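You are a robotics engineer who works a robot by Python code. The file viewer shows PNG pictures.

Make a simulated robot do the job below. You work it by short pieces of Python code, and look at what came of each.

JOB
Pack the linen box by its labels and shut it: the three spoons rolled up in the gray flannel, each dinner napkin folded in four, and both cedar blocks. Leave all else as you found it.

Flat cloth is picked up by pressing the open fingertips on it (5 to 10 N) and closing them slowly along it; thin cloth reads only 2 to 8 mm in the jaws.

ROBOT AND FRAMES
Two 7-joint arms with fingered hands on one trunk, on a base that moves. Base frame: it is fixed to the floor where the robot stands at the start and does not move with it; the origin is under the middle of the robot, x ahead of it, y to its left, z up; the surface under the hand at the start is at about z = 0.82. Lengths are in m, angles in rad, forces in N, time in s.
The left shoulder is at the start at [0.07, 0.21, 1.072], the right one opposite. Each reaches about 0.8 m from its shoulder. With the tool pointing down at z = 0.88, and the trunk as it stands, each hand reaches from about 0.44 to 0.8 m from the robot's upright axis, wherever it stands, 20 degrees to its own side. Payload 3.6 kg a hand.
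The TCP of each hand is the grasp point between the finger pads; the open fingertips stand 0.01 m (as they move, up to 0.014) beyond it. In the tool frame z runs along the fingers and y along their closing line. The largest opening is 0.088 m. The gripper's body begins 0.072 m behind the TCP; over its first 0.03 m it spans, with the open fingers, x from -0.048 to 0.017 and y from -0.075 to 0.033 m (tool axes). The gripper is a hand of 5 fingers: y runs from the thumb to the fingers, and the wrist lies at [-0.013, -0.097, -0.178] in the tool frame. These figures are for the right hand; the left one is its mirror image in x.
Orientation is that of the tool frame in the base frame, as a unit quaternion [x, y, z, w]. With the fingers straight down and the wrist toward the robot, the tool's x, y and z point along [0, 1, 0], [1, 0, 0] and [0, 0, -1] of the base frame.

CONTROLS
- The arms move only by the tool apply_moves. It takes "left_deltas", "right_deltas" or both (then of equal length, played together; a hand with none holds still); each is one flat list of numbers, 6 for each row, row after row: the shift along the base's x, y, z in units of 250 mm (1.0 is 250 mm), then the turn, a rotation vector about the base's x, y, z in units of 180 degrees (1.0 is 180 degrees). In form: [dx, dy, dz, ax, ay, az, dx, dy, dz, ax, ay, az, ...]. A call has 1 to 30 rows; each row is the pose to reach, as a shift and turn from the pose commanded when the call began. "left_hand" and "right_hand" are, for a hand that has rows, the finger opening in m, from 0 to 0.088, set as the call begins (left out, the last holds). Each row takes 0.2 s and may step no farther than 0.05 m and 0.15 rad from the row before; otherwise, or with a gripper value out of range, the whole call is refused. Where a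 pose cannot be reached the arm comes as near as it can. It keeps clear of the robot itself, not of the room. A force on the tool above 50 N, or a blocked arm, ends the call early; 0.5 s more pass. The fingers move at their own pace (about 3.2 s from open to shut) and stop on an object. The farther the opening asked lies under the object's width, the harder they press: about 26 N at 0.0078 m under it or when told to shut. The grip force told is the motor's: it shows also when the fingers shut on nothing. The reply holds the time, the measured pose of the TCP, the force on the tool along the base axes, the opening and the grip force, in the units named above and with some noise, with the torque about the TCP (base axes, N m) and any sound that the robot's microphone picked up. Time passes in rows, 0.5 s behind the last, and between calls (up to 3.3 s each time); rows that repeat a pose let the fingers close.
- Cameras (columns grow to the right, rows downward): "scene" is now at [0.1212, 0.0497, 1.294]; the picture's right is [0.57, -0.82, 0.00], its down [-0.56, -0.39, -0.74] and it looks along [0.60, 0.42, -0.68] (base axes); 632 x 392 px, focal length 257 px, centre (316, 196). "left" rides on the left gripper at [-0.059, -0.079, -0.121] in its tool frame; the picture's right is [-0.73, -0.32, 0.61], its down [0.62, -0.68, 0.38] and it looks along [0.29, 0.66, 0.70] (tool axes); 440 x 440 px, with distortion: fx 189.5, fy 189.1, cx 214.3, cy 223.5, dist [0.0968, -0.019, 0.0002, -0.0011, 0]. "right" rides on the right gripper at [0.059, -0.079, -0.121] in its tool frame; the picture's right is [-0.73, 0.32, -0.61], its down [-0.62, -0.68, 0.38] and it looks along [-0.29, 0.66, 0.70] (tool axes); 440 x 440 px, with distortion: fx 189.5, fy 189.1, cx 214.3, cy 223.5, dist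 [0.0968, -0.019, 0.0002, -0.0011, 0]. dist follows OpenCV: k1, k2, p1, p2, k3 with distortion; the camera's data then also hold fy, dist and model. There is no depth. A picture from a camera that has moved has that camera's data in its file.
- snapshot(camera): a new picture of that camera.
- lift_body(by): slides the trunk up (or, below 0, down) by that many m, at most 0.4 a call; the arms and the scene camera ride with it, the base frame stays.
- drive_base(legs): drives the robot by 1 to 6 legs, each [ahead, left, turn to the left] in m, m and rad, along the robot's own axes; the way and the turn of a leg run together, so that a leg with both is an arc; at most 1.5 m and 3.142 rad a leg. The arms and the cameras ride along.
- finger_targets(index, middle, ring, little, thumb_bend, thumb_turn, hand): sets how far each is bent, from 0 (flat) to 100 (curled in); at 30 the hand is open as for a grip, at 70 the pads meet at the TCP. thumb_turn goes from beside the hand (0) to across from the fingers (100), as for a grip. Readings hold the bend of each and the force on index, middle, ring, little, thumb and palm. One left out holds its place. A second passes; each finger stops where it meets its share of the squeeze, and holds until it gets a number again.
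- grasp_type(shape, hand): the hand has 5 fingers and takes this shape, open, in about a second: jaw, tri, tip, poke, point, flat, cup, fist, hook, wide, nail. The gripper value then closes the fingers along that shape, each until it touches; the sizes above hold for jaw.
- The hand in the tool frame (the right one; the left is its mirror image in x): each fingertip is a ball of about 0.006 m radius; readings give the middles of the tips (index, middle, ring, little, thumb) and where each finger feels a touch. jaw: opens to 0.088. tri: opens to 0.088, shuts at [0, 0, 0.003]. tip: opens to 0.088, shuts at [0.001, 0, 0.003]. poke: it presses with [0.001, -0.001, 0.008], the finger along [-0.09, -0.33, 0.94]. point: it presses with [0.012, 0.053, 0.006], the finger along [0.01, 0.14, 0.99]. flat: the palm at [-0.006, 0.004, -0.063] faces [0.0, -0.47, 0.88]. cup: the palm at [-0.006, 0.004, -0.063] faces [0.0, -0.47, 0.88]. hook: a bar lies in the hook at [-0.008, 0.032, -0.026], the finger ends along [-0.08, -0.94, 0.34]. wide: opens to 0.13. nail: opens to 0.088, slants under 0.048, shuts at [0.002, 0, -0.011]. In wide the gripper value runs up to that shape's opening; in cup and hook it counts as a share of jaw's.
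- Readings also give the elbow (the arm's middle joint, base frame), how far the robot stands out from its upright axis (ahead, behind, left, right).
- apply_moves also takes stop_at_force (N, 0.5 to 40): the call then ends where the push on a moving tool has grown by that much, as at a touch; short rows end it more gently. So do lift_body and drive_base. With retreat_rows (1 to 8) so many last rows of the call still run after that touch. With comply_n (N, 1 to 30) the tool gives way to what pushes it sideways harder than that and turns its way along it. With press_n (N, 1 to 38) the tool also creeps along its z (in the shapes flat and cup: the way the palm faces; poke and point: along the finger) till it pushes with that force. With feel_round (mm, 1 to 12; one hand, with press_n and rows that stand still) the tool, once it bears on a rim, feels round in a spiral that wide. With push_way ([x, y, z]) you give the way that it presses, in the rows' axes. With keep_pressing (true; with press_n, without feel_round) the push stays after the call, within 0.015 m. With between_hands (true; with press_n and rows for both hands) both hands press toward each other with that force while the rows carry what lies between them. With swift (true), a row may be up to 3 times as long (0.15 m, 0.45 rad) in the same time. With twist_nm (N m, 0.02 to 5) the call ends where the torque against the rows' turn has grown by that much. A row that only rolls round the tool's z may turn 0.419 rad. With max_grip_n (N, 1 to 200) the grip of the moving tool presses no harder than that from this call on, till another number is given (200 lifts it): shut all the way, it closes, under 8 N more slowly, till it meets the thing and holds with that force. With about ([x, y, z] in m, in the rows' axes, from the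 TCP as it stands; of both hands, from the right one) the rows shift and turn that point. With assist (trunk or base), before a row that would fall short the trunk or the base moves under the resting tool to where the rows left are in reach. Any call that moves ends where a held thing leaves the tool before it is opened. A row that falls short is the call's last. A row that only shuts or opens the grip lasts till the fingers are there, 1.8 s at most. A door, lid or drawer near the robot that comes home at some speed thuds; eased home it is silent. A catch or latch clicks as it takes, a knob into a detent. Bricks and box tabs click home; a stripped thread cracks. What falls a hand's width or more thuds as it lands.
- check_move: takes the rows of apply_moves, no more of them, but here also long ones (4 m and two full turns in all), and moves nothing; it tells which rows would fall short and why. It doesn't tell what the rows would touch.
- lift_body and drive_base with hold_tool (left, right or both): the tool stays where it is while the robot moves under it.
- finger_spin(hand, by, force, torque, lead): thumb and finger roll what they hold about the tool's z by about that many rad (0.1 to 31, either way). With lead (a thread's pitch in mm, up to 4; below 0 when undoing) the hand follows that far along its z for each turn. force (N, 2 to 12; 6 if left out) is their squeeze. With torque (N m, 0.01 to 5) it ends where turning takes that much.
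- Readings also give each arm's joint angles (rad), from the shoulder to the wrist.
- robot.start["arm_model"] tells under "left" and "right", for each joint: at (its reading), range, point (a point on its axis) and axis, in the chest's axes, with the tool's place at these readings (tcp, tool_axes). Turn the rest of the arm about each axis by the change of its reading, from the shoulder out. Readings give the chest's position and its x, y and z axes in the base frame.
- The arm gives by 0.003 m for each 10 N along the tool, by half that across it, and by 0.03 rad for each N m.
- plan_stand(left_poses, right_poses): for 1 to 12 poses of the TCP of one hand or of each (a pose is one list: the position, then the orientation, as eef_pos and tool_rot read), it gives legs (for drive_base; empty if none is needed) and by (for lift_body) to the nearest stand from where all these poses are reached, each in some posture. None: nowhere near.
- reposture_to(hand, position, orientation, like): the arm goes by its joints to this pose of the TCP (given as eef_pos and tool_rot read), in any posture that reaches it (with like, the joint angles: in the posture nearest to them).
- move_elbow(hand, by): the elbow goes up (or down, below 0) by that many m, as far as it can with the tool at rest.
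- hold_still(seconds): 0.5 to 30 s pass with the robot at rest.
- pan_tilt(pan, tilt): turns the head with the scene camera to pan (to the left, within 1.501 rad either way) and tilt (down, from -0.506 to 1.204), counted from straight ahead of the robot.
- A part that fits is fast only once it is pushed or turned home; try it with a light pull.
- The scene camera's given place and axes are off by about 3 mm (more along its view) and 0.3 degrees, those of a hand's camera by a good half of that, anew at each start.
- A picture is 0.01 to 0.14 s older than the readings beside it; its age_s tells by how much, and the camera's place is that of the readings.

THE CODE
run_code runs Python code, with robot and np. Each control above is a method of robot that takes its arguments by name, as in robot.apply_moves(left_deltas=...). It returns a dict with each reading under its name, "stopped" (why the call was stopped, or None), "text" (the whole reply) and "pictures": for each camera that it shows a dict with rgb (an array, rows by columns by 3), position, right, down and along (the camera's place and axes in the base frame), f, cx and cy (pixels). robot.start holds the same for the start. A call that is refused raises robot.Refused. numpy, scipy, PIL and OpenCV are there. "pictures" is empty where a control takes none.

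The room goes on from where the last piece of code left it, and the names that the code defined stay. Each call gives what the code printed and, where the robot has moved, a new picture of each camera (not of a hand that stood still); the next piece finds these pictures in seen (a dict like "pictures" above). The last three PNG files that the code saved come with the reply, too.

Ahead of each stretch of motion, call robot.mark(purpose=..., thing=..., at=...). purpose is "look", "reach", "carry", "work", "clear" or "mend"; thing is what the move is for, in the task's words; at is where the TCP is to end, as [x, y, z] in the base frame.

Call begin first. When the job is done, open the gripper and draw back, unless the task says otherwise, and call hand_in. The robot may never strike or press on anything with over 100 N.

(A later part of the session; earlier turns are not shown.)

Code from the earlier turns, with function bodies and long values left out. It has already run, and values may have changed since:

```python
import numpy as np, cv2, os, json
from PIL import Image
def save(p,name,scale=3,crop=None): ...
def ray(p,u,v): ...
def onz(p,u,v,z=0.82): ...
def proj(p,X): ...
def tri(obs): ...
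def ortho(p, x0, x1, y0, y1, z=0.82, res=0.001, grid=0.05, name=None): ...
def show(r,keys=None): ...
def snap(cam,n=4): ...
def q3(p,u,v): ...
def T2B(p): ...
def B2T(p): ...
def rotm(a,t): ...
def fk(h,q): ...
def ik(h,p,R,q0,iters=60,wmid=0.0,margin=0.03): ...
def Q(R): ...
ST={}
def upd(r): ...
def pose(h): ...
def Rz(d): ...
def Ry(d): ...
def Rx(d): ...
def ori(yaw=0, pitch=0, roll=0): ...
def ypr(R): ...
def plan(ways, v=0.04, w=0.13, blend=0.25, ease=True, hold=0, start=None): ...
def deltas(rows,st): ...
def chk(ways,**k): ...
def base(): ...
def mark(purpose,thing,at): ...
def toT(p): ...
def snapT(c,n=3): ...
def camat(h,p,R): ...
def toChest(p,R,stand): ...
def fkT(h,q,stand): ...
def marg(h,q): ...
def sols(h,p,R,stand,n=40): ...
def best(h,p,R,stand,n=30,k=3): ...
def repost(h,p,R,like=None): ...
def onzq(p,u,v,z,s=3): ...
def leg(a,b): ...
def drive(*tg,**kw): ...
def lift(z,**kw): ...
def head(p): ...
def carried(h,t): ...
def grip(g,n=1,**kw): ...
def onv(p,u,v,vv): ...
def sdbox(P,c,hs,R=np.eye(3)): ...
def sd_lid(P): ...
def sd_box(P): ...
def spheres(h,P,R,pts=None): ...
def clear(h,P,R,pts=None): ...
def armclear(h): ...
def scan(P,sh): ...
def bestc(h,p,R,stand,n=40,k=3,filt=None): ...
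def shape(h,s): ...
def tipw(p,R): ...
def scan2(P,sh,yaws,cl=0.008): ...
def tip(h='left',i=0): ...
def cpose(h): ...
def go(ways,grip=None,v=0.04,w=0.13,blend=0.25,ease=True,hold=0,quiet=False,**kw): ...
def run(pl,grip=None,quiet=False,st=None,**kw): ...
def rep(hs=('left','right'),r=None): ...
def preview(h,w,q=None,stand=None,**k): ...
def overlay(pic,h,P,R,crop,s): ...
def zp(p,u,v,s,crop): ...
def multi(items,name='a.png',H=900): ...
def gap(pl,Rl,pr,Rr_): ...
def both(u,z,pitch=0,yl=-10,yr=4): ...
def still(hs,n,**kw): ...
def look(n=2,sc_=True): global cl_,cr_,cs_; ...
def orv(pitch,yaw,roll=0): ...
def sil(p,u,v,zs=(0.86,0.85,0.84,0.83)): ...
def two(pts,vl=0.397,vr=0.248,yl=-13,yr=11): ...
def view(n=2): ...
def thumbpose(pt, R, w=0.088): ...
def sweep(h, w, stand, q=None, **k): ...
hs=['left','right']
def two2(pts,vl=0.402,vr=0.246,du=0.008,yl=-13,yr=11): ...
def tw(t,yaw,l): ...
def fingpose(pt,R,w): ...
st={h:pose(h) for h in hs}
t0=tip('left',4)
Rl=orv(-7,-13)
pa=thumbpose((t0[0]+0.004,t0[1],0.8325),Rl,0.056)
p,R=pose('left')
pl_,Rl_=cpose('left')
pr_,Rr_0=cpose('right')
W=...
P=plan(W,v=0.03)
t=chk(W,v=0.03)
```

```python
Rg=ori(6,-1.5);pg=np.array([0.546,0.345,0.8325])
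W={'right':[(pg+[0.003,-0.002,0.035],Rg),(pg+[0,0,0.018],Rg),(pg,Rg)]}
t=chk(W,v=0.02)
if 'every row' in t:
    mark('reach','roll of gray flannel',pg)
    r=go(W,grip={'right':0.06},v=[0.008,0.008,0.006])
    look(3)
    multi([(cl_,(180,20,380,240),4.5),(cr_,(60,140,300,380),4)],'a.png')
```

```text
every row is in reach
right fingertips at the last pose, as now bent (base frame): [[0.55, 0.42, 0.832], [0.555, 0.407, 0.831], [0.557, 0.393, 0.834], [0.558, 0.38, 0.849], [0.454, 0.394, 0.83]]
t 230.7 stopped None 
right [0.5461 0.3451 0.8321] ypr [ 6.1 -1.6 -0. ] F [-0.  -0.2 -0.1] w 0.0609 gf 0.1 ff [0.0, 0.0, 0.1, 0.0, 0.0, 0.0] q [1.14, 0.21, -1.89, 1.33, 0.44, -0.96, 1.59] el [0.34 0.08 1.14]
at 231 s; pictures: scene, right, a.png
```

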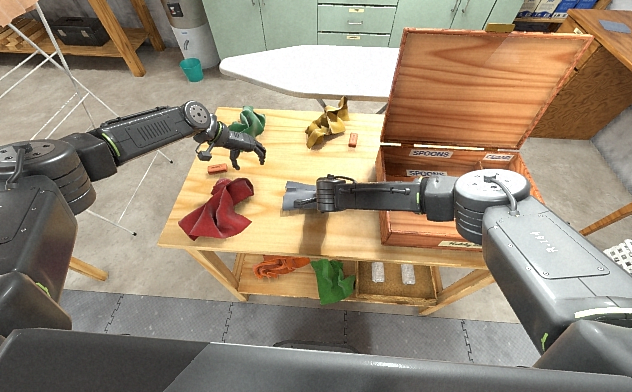

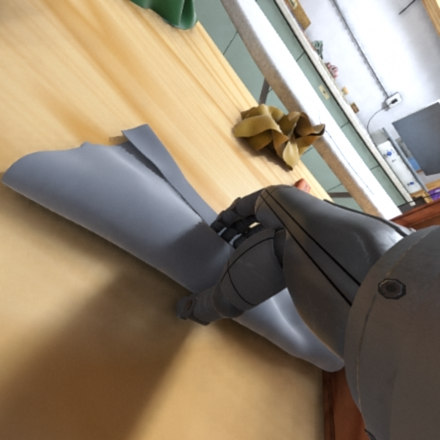

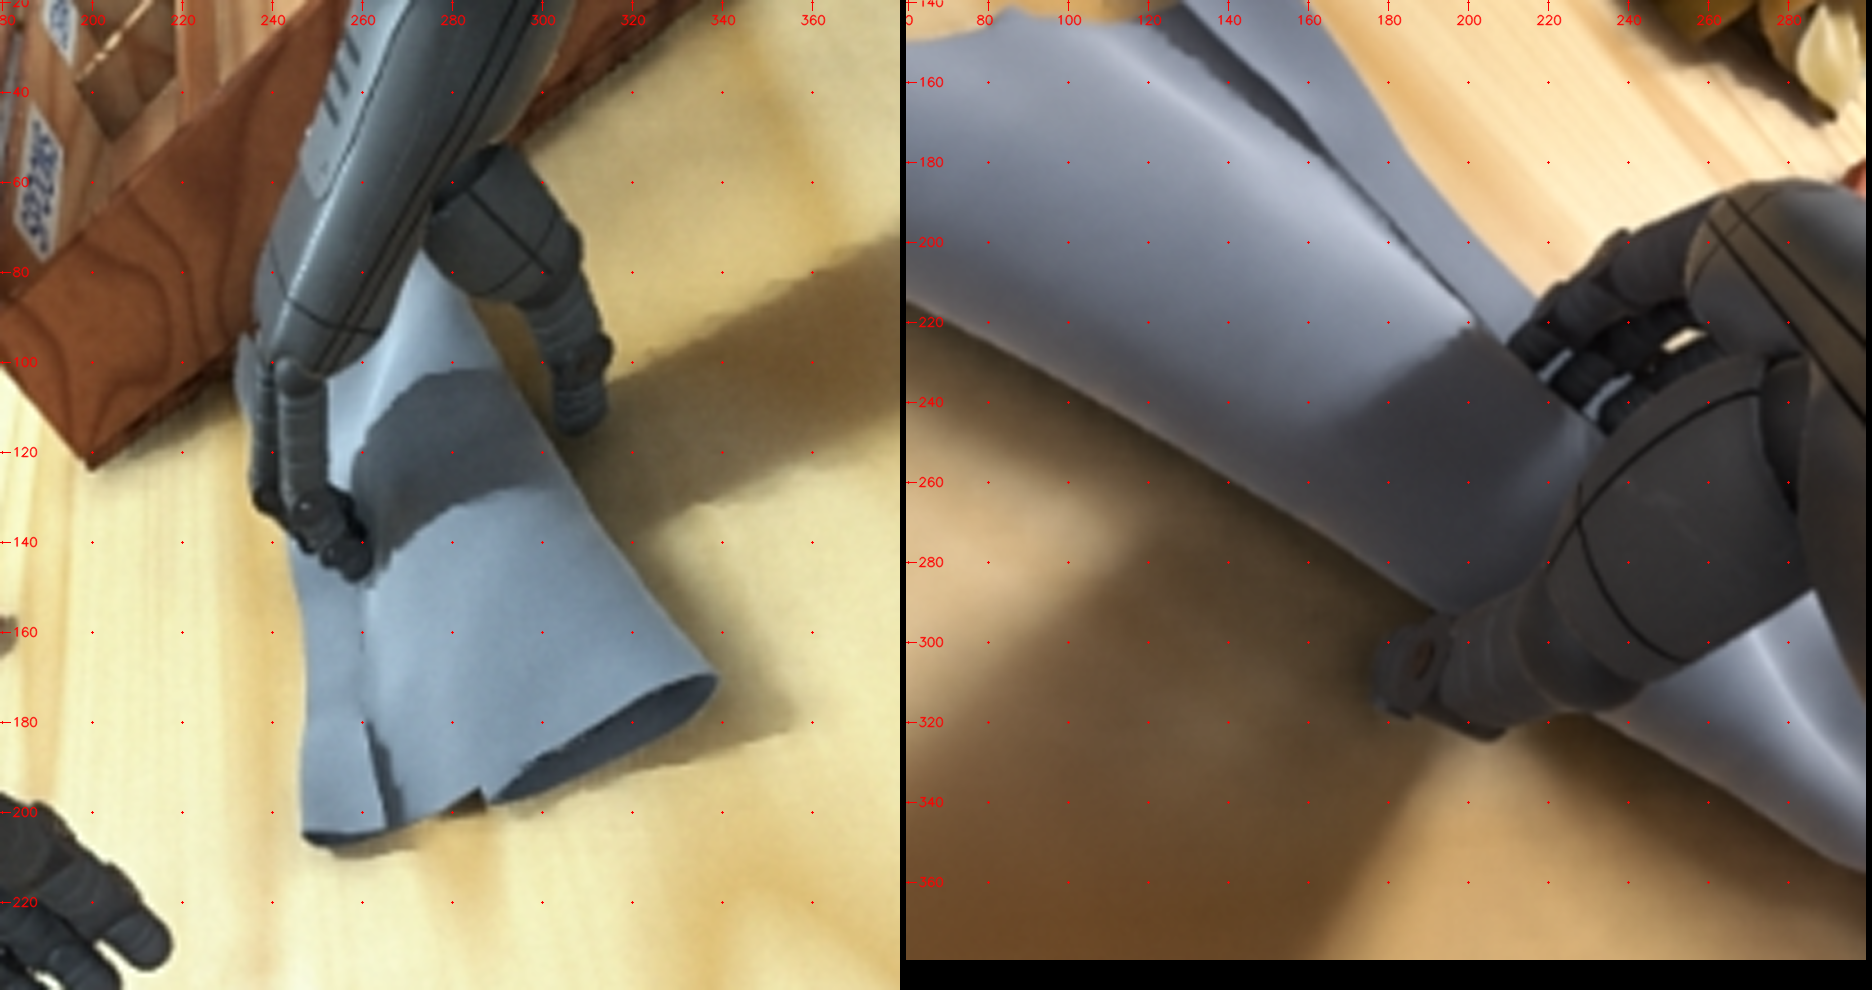

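```python
mark('work','roll of gray flannel',pg)
p,R=cpose('right')
r=run({'right':[(p+[0,0,-0.001],R)]*3},grip={'right':0.0},st={'right':(p,R)},max_grip_n=15)
r=robot.hold_still(seconds=0.8);upd(r);rep(['right']);print(ST['right_fingertips'])
look(3)
multi([(cl_,(180,20,380,240),4.5),(cr_,(60,140,300,380),4)],'a.png')
```

```text
t 231.8 stopped None 
right [0.5461 0.3449 0.8316] ypr [ 6.1 -1.6 -0. ] F [ 0.4 -0.1  0. ] w 0.0348 gf 0.0 ff [0.1, 0.0, 0.0, 0.0, 0.0, 0.0] q [1.14, 0.21, -1.89, 1.33, 0.44, -0.96, 1.59] el [0.34 0.08 1.14]
right [0.5461 0.345  0.8326] ypr [ 6.1 -1.7  0.1] F [0.7 0.2 1.9] w 0.0062 gf 0.0 ff [0.0, 0.0, 0.0, 0.1, 0.1, 0.0] q [1.14, 0.21, -1.89, 1.33, 0.44, -0.96, 1.59] el [0.34 0.08 1.14]
[[0.0054, 0.0106, 0.0045], [-0.0094, 0.0086, 0.0029], [-0.0224, 0.0094, -0.0006], [-0.0357, 0.0106, -0.0104], [0.0006, -0.0148, 0.0043]]
at 234 s; pictures: scene, right, a.png
```

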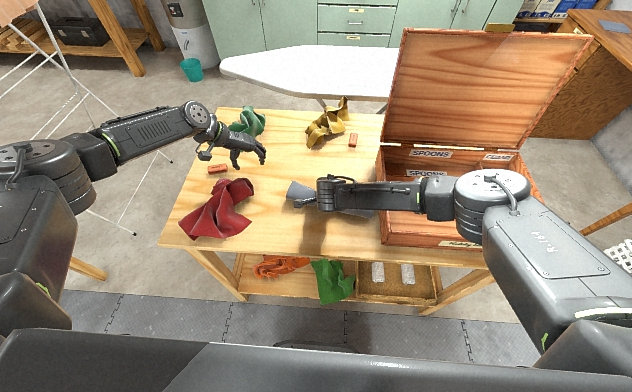

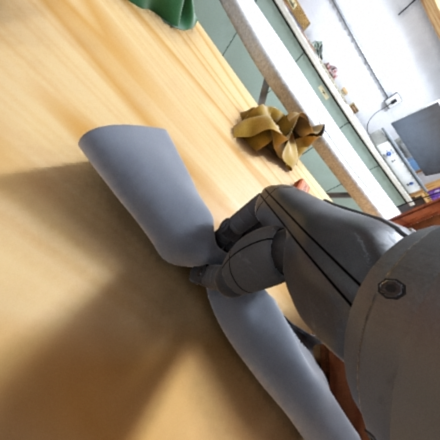

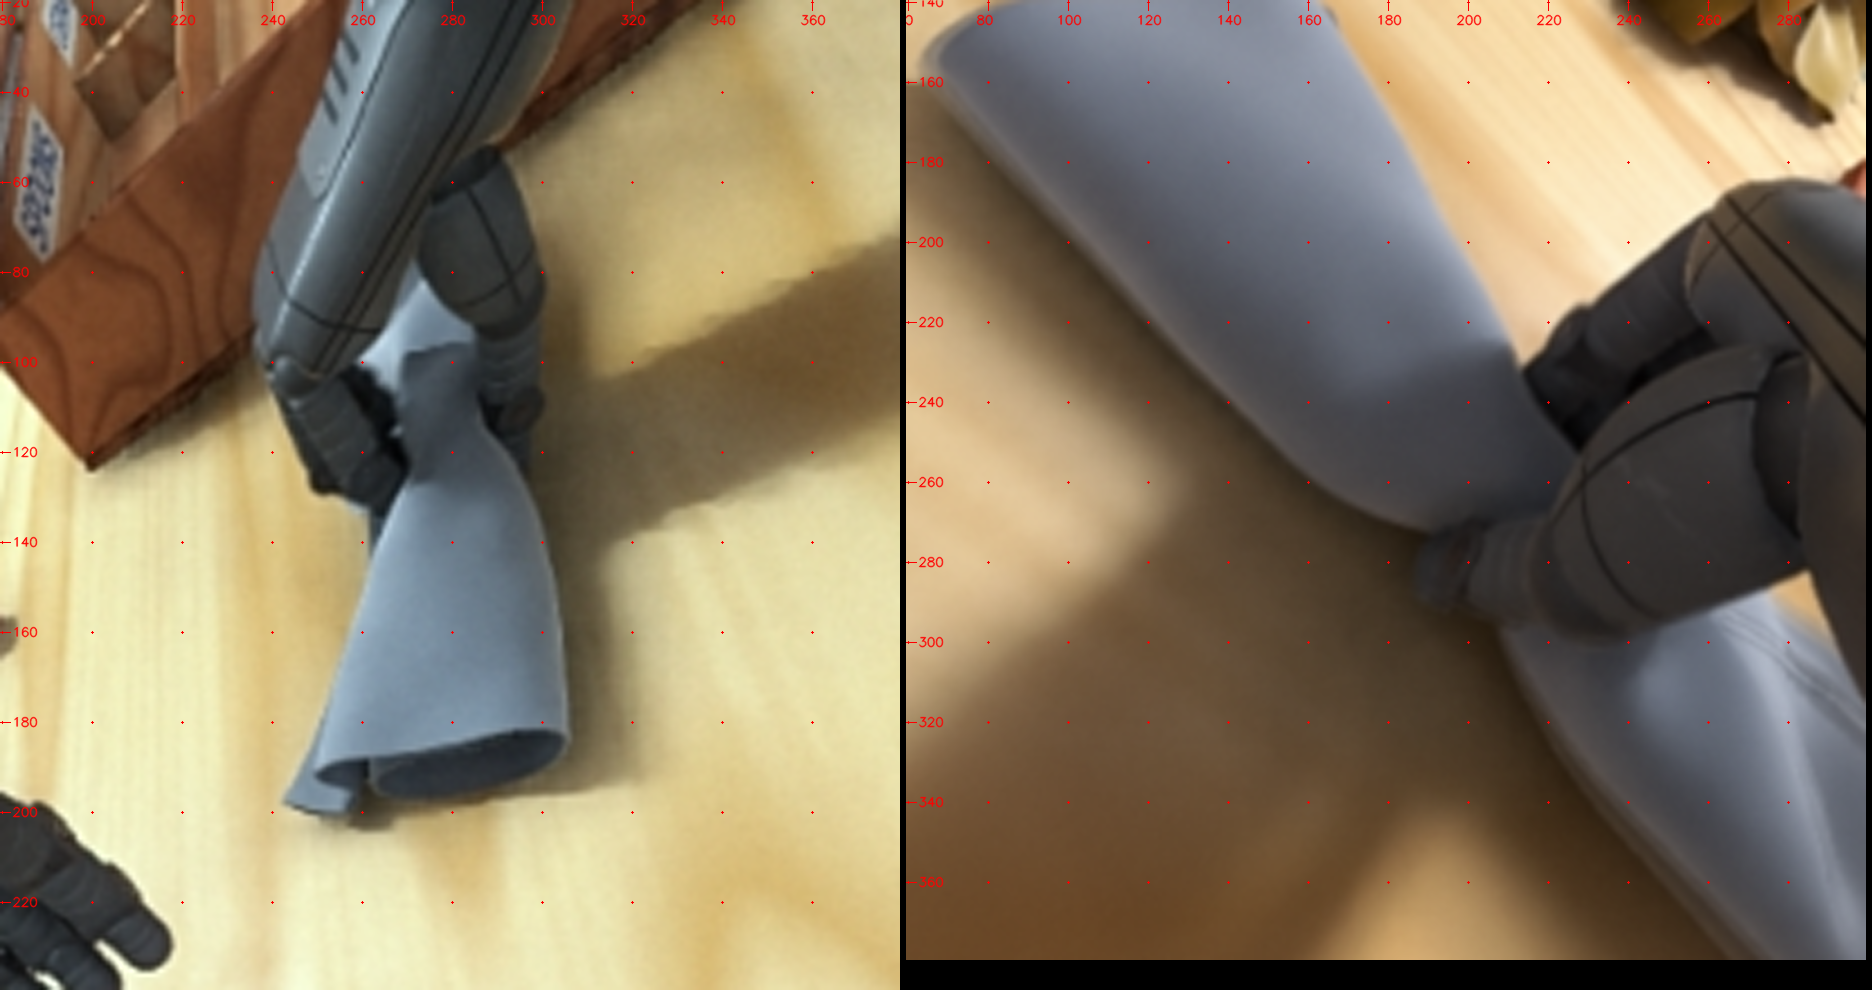

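```python
r=robot.hold_still(seconds=0.5);upd(r);rep(['right']);print(ST['right_fingertips'],ST['right_bend'])
look(3)
multi([(cl_,(200,40,340,220),5.5),(cr_,(60,110,380,440),3)],'a.png');save(cs_,'b.png',8,(260,160,400,240))
```

```text
right [0.546  0.345  0.8329] ypr [ 6.1 -1.7  0.1] F [ 0.2 -0.1  3.4] w 0.0 gf 15.3 ff [0.9, 0.1, 0.1, 0.1, 1.0, 0.0] q [1.14, 0.21, -1.89, 1.33, 0.44, -0.96, 1.59] el [0.34 0.08 1.14]
[[0.0026, 0.0043, 0.0034], [-0.0085, -0.0002, 0.0032], [-0.0229, -0.0012, -0.0001], [-0.0341, 0.0002, -0.0112], [0.003, -0.0105, 0.0041]] [69.0, 72.0, 72.0, 72.0, 70.0, 100.0]
at 236 s; pictures: scene, a.png, b.png
```

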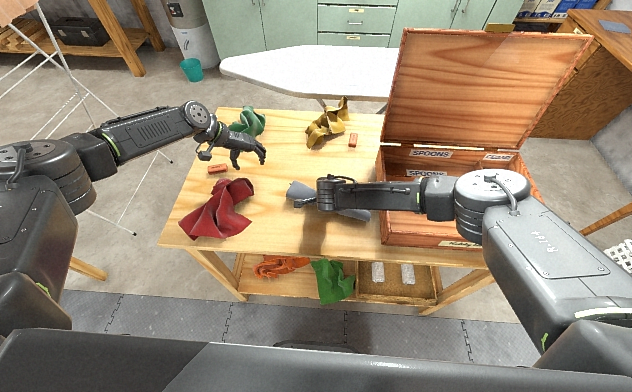

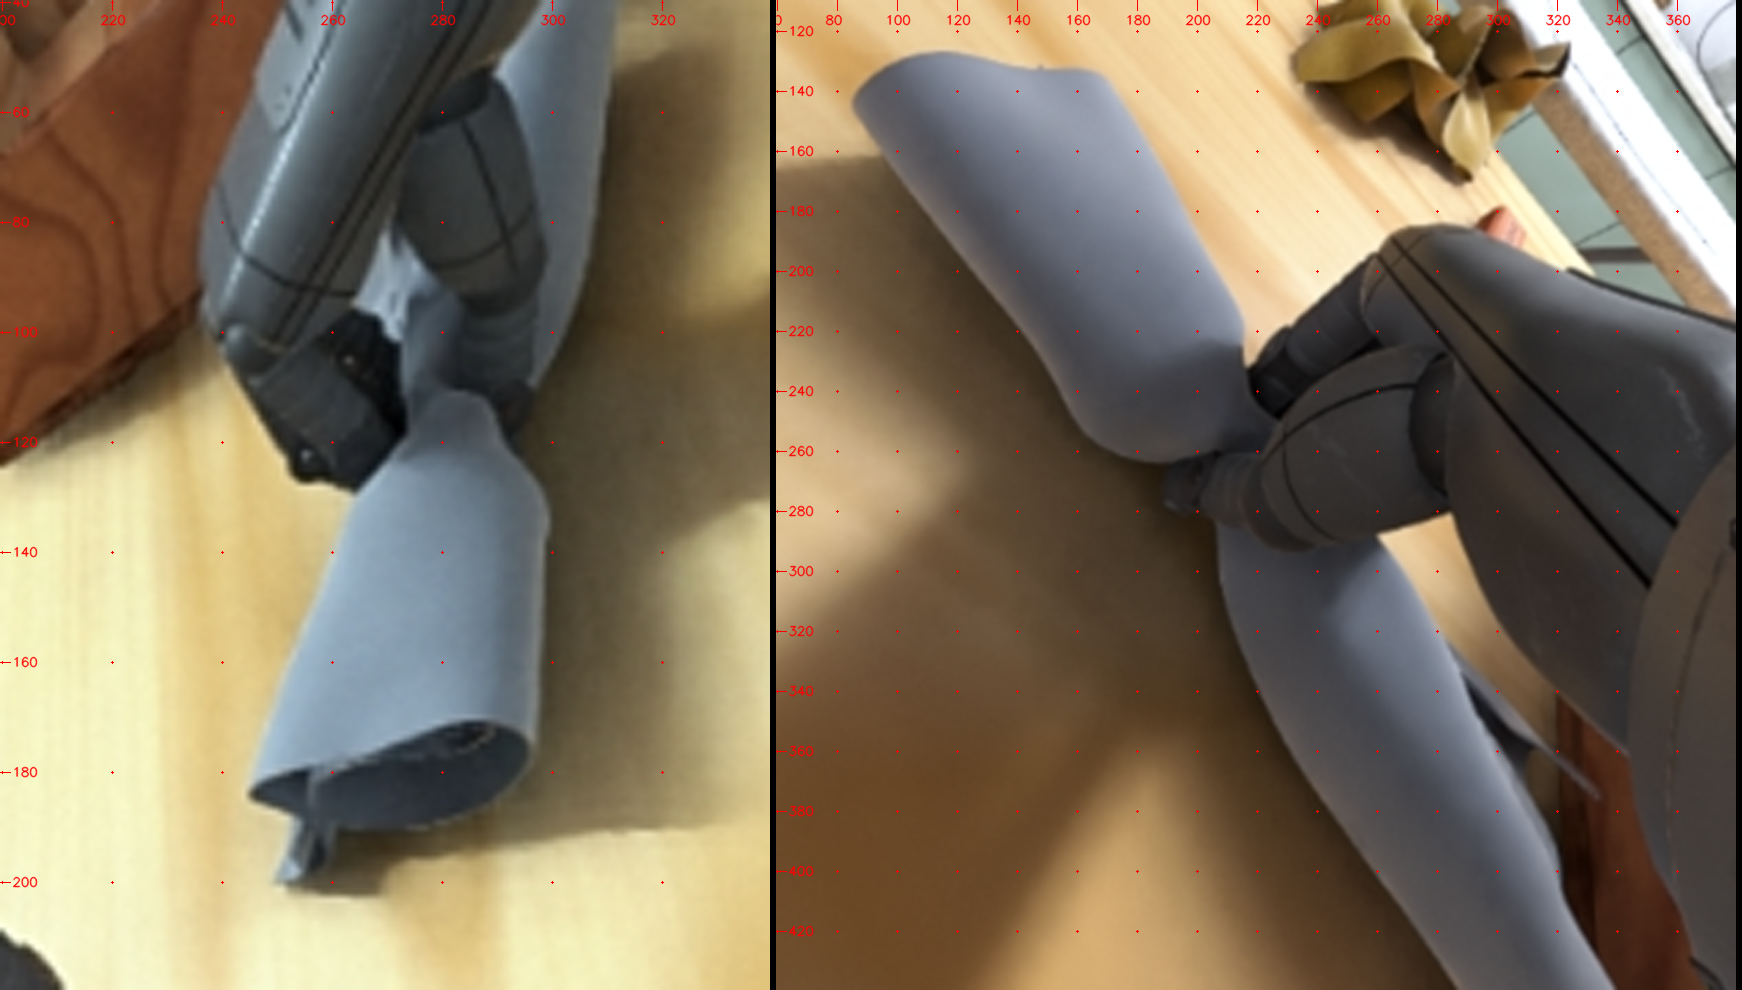

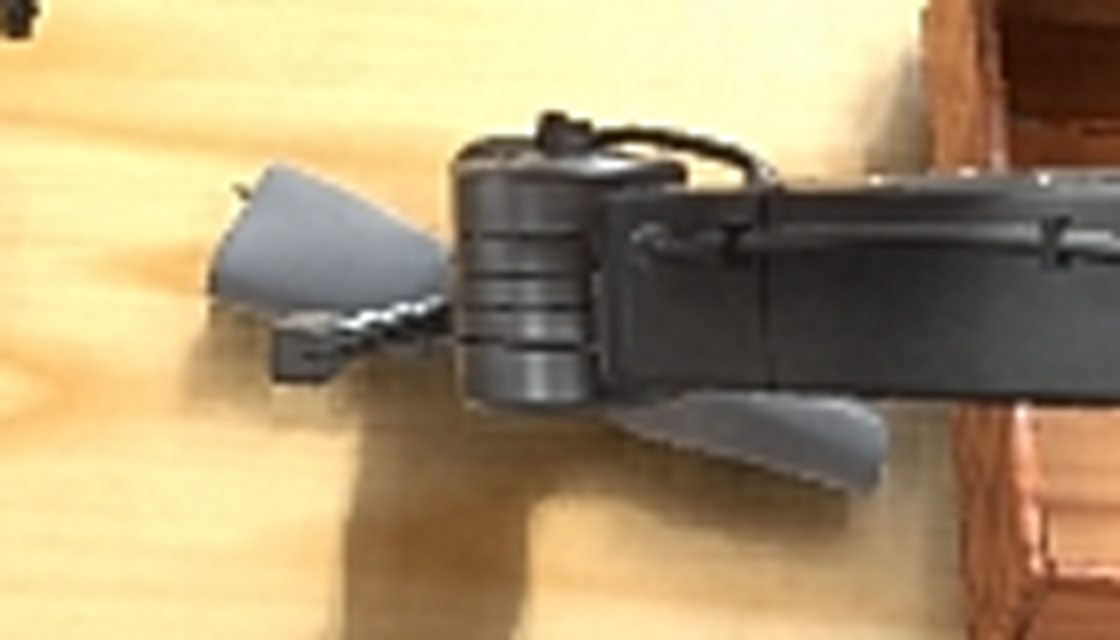

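```python
p,R=cpose('right')
W={'right':[(p+[0,0,0.02],R),((0.55,0.335,0.895),ori(20,2))]}
t=chk(W,v=0.01)
if 'every row' in t:
    mark('carry','roll of gray flannel with the spoons',(0.55,0.335,0.895))
    r=go(W,v=[0.006,0.01],w=0.06,hold=2)
    print(ST.get('right_mean force'),ST['right_wrist_torque'])
    look(3)
    multi([(cl_,(200,0,360,190),5.5),(cr_,(40,110,380,440),3)],'a.png');save(cs_,'b.png',8,(260,150,400,230))
```

```text
every row is in reach
right fingertips at the last pose, as now bent (base frame): [[0.51, 0.401, 0.889], [0.512, 0.387, 0.89], [0.518, 0.374, 0.893], [0.525, 0.363, 0.904], [0.498, 0.394, 0.89]]
t 239.5 stopped None 
right [0.5504 0.3352 0.8961] ypr [19.7  2.2  0.3] F [ 0.1  0.4 -1.8] w 0.0 gf 15.2 ff [1.3, 0.0, 0.0, 0.0, 0.9, 0.0] q [1.32, 0.33, -1.89, 1.49, 0.71, -0.86, 1.26] el [0.36 0.05 1.2 ]
[-0.01, 0.21, -1.91] [-0.05, 0.0, -0.04]
at 240 s; pictures: scene, right, a.png, b.png
```

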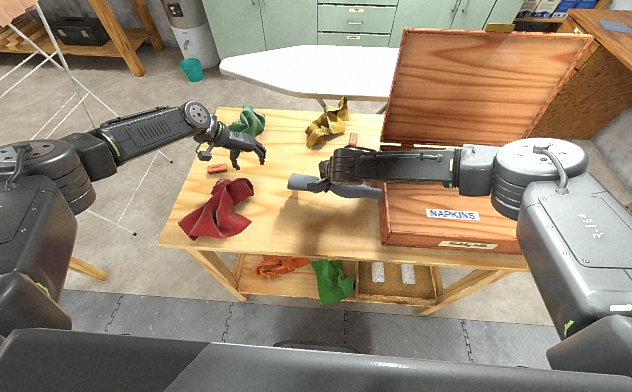

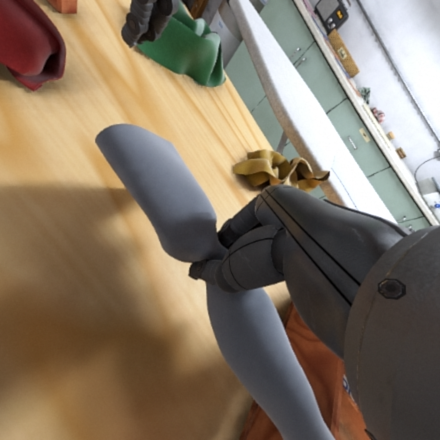

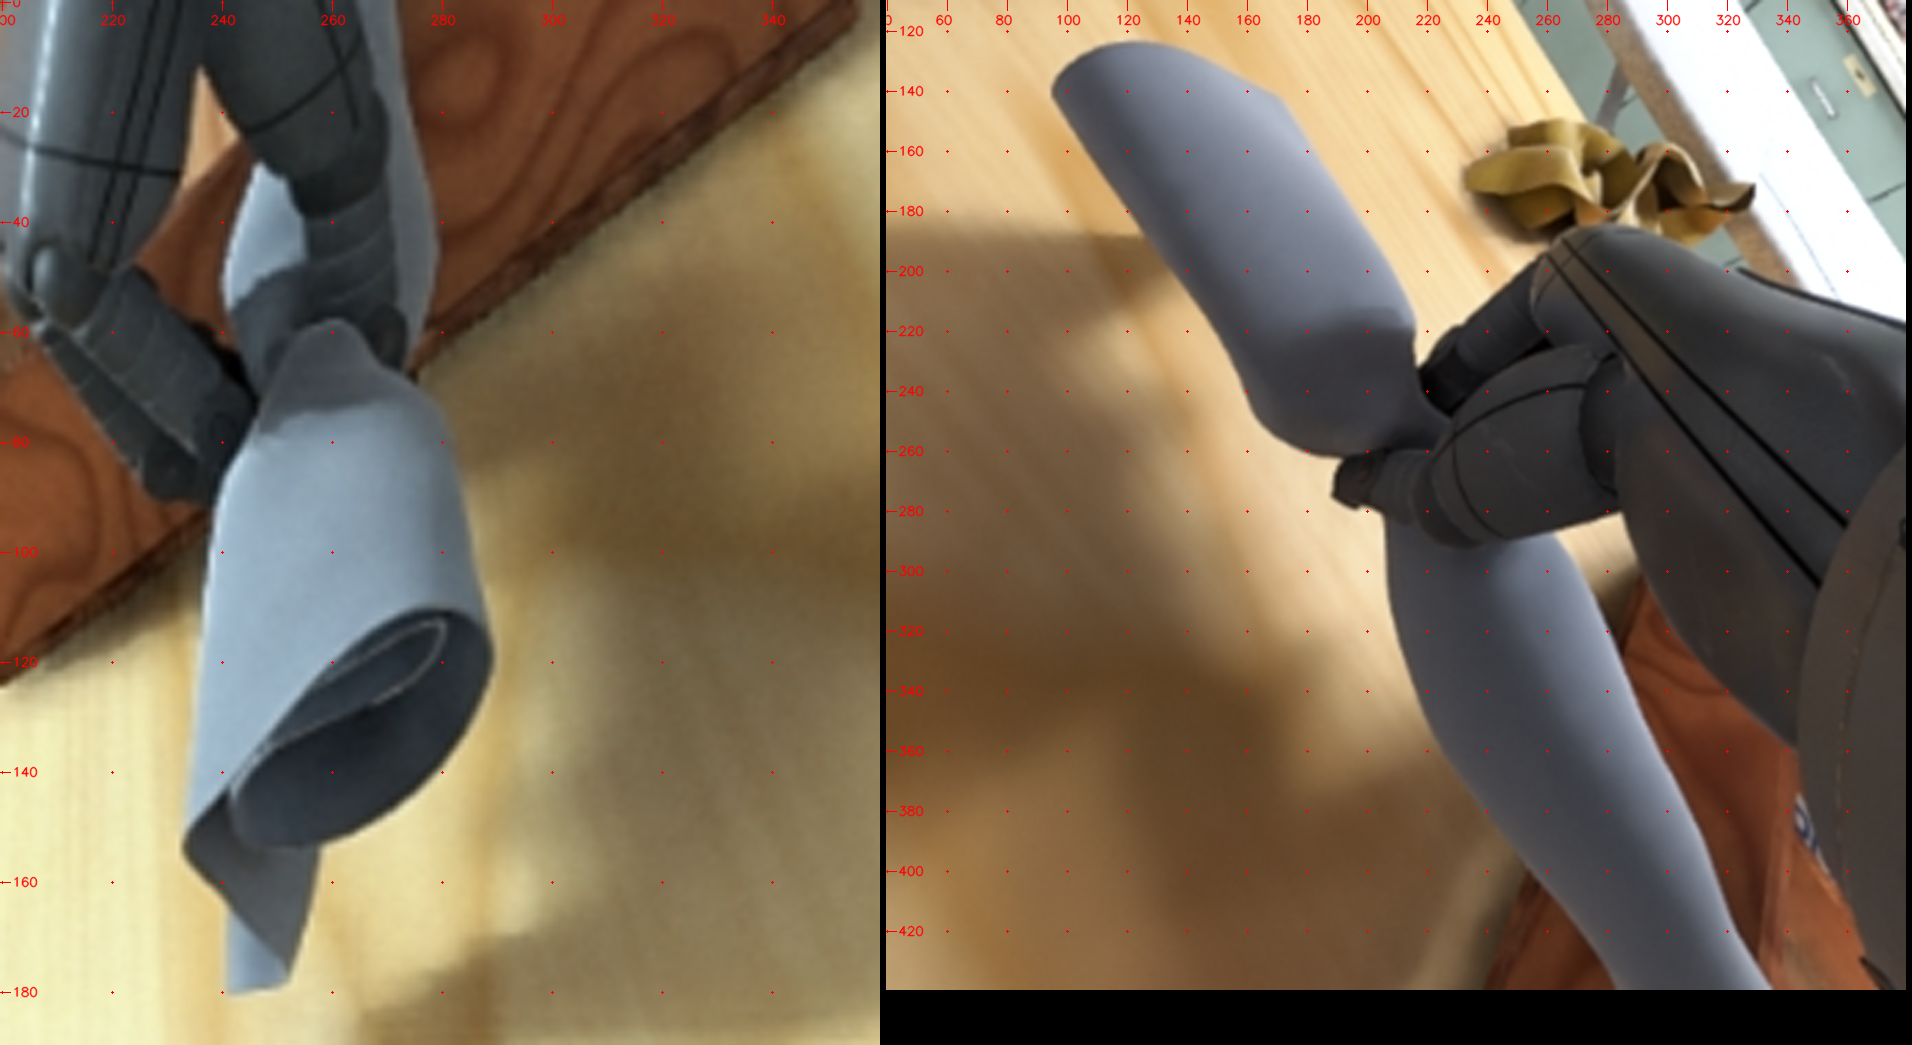

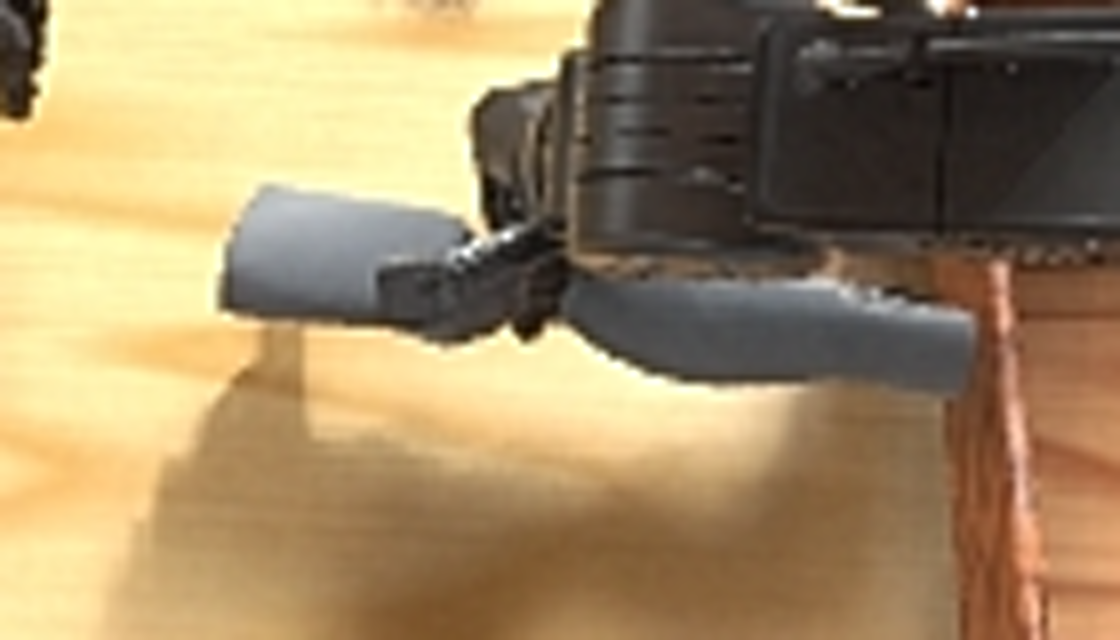

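```python
W={'right':[((0.555,0.335,0.925),orv(14,22)),((0.56,0.33,0.96),orv(28,24))]}
t=chk(W,v=0.012);preview('right',W['right'],v=0.02)
if 'every row' in t:
    mark('carry','roll of gray flannel with the spoons',(0.56,0.33,0.96))
    r=go(W,v=0.012,w=0.08)
    look(3)
    multi([(cl_,(140,0,320,180),5.5),(cr_,(40,110,380,440),3)],'a.png');save(cs_,'b.png',8,(260,130,420,230))
```

```text
every row is in reach
right fingertips at the last pose, as now bent (base frame): [[0.519, 0.396, 0.954], [0.521, 0.383, 0.955], [0.529, 0.371, 0.955], [0.54, 0.361, 0.962], [0.509, 0.39, 0.961]]
[(0.131, 11), (0.135, 11), (0.138, 11), (0.141, 11), (0.143, 11)] [ 1.43  0.21 -1.76  1.07  1.63 -1.05  0.49]
t 241.9 stopped None 
right [0.5601 0.3302 0.9602] ypr [21.4 26.  10.8] F [-0.4  0.4 -3.3] w 0.0 gf 14.9 ff [1.3, 0.3, 0.0, 0.0, 1.2, 0.0] q [1.42, 0.24, -1.76, 1.12, 1.61, -1.05, 0.52] el [0.37 0.08 1.23]
at 243 s; pictures: scene, right, b.png
```

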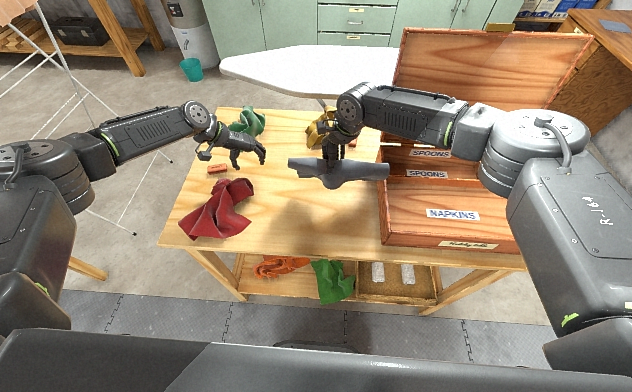

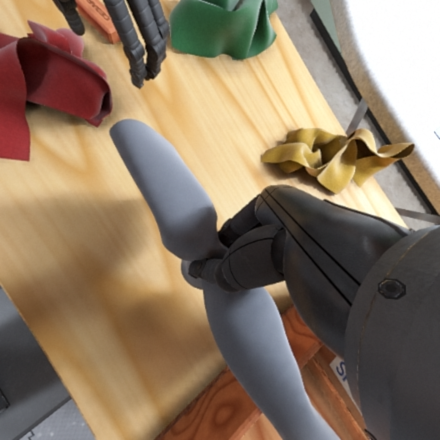

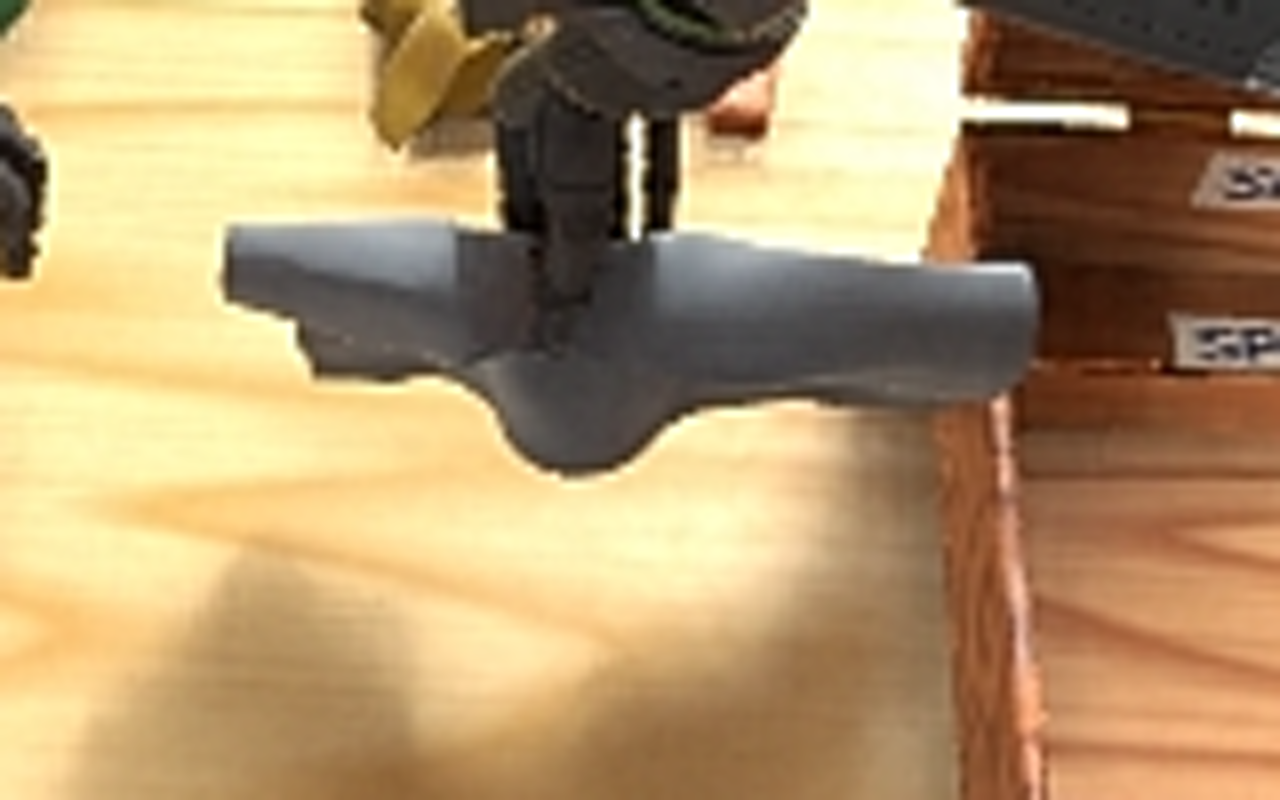

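View /workdir/runs/start0/a.png

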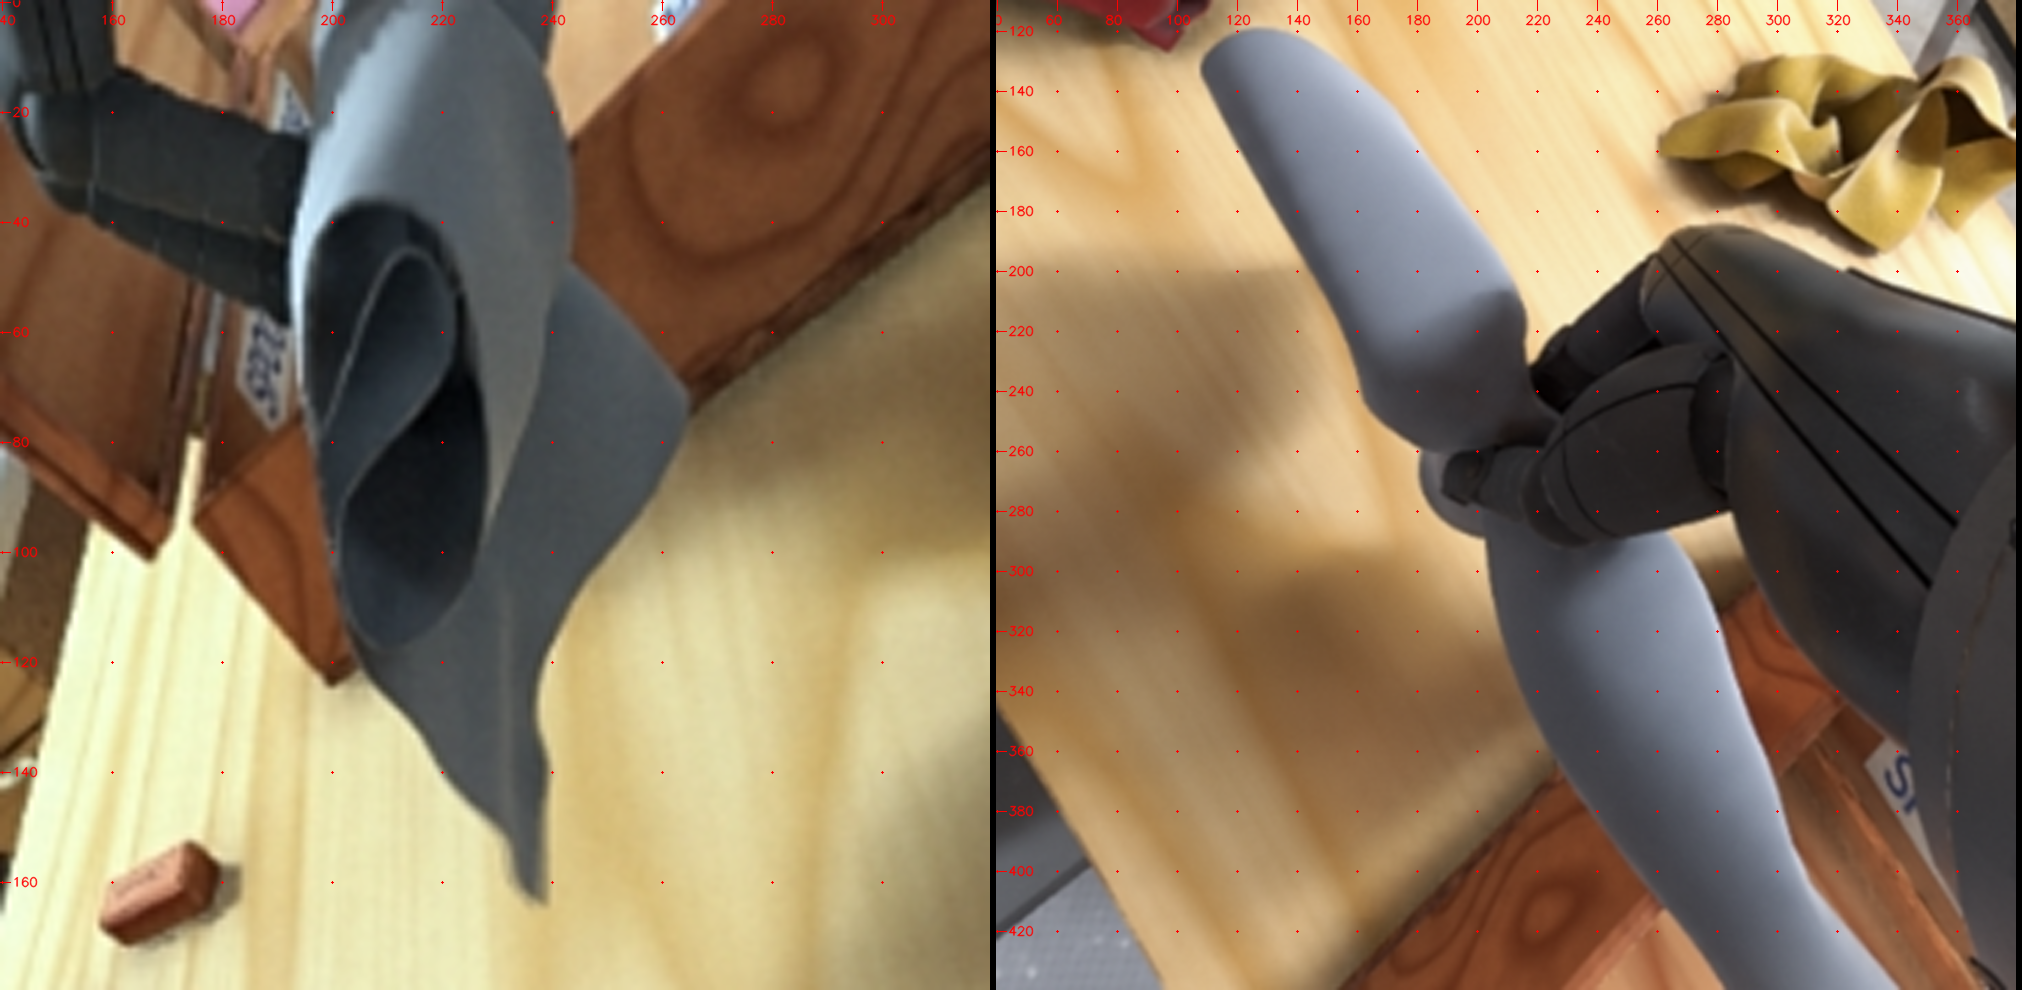

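```python
print('left top',tri([(cl_,207,37),(cs_,288.3,158)]))
print('left tail tip',tri([(cl_,238,164),(cs_,299.2,176.4)]))
print('mid tail',tri([(cl_,265,74),(cs_,331,189)]))
print('left core bottom',onz(cl_,212,117,0.93),onz(cl_,212,117,0.92))
for z in (0.94,0.96,0.98): print(z,'right end',onz(cs_,389,163,z).round(3),onz(cs_,386,179,z).round(3),'left',onz(cs_,288,158,z).round(3))
for z in (0.94,0.96,0.98): print(z,'right cam',onz(cr_,308,439,z).round(3),onz(cr_,340,439,z).round(3),onz(cr_,283,439,z).round(3))
a=ortho(cs_,0.38,0.80,-0.30,0.22,z=0.858,res=0.0007,grid=0.02)
Image.fromarray(a).save('a.png')
```

```text
left top (array([0.5562, 0.4363, 0.995 ]), [0.0031988946175030746, 0.0031988946175029154])
left tail tip (array([0.5999, 0.4196, 0.8725]), [0.0008591982921485445, 0.0008591982921487863])
mid tail (array([0.5435, 0.323 , 0.895 ]), [0.0005272620250146129, 0.0005272620250147644])
left core bottom [0.5994 0.396  0.93  ] [0.6076 0.376  0.92  ]
0.94 right end [0.61  0.166 0.94 ] [0.553 0.179 0.94 ] left [0.61  0.449 0.94 ]
0.96 right end [0.592 0.173 0.96 ] [0.537 0.185 0.96 ] left [0.592 0.445 0.96 ]
0.98 right end [0.574 0.179 0.98 ] [0.522 0.191 0.98 ] left [0.574 0.441 0.98 ]
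0.94 right cam [0.558 0.159 0.94 ] [0.581 0.137 0.94 ] [0.541 0.175 0.94 ]
0.96 right cam [0.555 0.181 0.96 ] [0.576 0.162 0.96 ] [0.54  0.195 0.96 ]
0.98 right cam [0.552 0.204 0.98 ] [0.57  0.187 0.98 ] [0.539 0.216 0.98 ]
at 243 s; pictures: a.png
```

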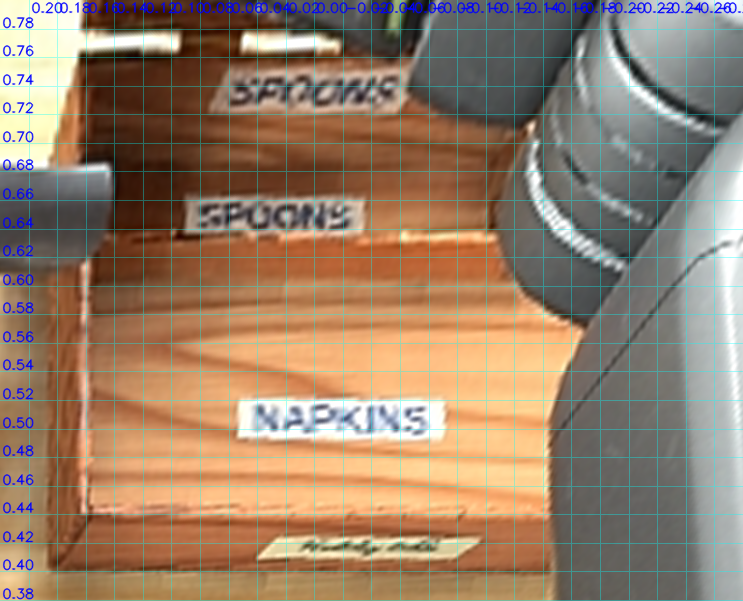

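```python
for pt in (-10,-18,-25):
  for u in (0.67,0.68):
    R=orv(pt,27);p=np.array([u,0.029,0.838])
    C,rad=spheres('right',p,R);print(pt,u,'clear',np.round(clear('right',p,R),4), 'max u below rim',(C[:,0]+rad)[C[:,2]-rad<0.905].max().round(3))
w=[((0.56,0.33,0.985),orv(20,25)),((0.565,0.15,0.99),orv(8,27)),((0.57,0.029,0.975),orv(0,27)),((0.60,0.029,0.905),orv(-8,27)),((0.645,0.029,0.885),orv(-12,27)),((0.672,0.029,0.86),orv(-16,27)),((0.678,0.029,0.838),orv(-18,27))]
preview('right',w,v=0.03);t=chk({'right':w},v=0.03)
```

```text
-10 0.67 clear [-0.0334  9.    ] max u below rim 0.717
-10 0.68 clear [-0.0334  9.    ] max u below rim 0.727
-18 0.67 clear [-0.0387  9.    ] max u below rim 0.711
-18 0.68 clear [-0.0387  9.    ] max u below rim 0.721
-25 0.67 clear [-0.044  9.   ] max u below rim 0.704
-25 0.68 clear [-0.044  9.   ] max u below rim 0.714
[(0.151, 11), (0.149, 11), (0.133, 12), (0.112, 12), (0.096, 12), (0.085, 13), (0.078, 13), (0.078, 13), (0.076, 13), (0.073, 13), (0.07, 13), (0.062, 13), (0.042, 12), (0.015, 12), (-0.007, 12), (-0.023, 12), (-0.04, 12), (-0.038, 13), (-0.039, 9)] [ 0.9   0.57 -1.22  0.68  2.02 -0.28 -1.09]
every row is in reach
right fingertips at the last pose, as now bent (base frame): [[0.674, 0.112, 0.835], [0.676, 0.098, 0.836], [0.682, 0.086, 0.841], [0.686, 0.075, 0.853], [0.662, 0.105, 0.832]]
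at 246 s; pictures: scene
```

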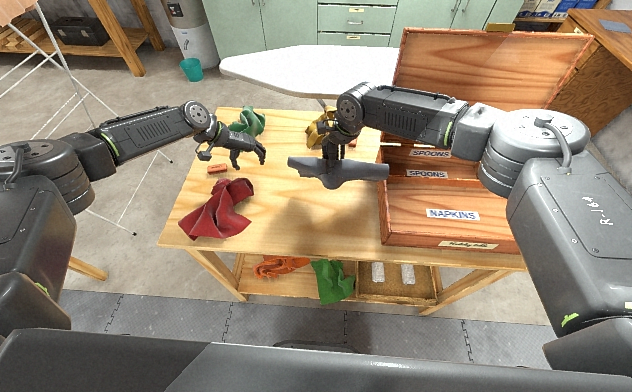

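```python
w=[((0.56,0.315,0.992),orv(22,25)),((0.565,0.15,0.995),orv(10,27)),((0.572,0.032,0.985),orv(2,27)),((0.592,0.029,0.915),orv(-6,27))]
mark('carry','roll of gray flannel with the spoons',(0.675,0.029,0.838))
r=go({'right':w},v=[0.018,0.028,0.028,0.016],w=0.08)
look(3)
multi([(cr_,(0,60,440,440),2.4),(cs_,(360,130,520,250),6)],'a.png')
```

```text
t 250.5 stopped None 
right [0.5915 0.0276 0.9145] ypr [27.2 -5.3 -2.8] F [ 0.3 -0.  -1.3] w 0.0 gf 14.1 ff [1.7, 0.5, 0.0, 0.0, 1.1, 0.0] q [1.26, 1.0, -1.77, 1.43, 1.34, -0.35, 0.08] el [ 0.25 -0.12  1.22]
at 251 s; pictures: scene, right
```

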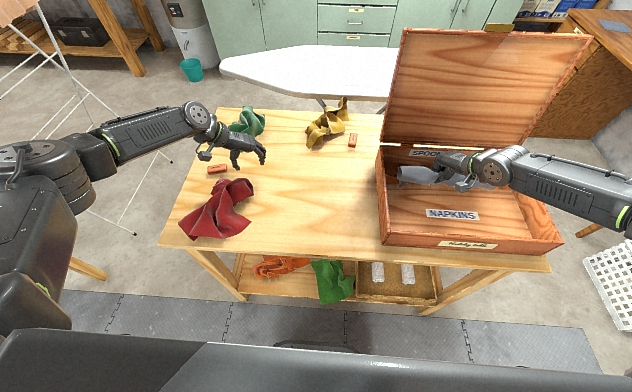

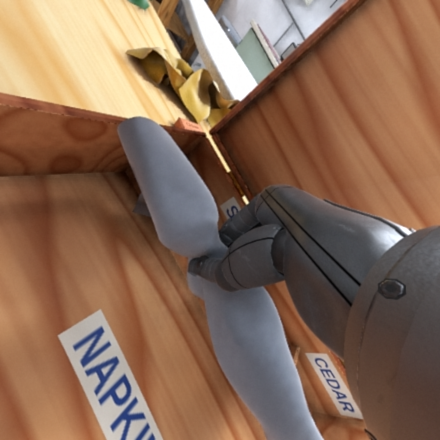

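```python
look(3)
a=ortho(cr_,0.50,0.76,-0.20,0.22,z=0.92,res=0.0005,grid=0.02)
b=ortho(cr_,0.50,0.76,-0.20,0.22,z=0.858,res=0.0005,grid=0.02)
c=ortho(cs_,0.50,0.76,-0.20,0.22,z=0.92,res=0.0005,grid=0.02)
d=ortho(cl_,0.50,0.76,-0.20,0.22,z=0.92,res=0.0005,grid=0.02)
Image.fromarray(np.vstack([np.hstack([a,b]),np.hstack([c,d])])).save('a.png')
save(cl_,'b.png',7,(150,0,290,110));print(cr_['position'])
```

```text
[0.4827 0.0443 1.0253]
at 251 s; pictures: a.png, b.png
```

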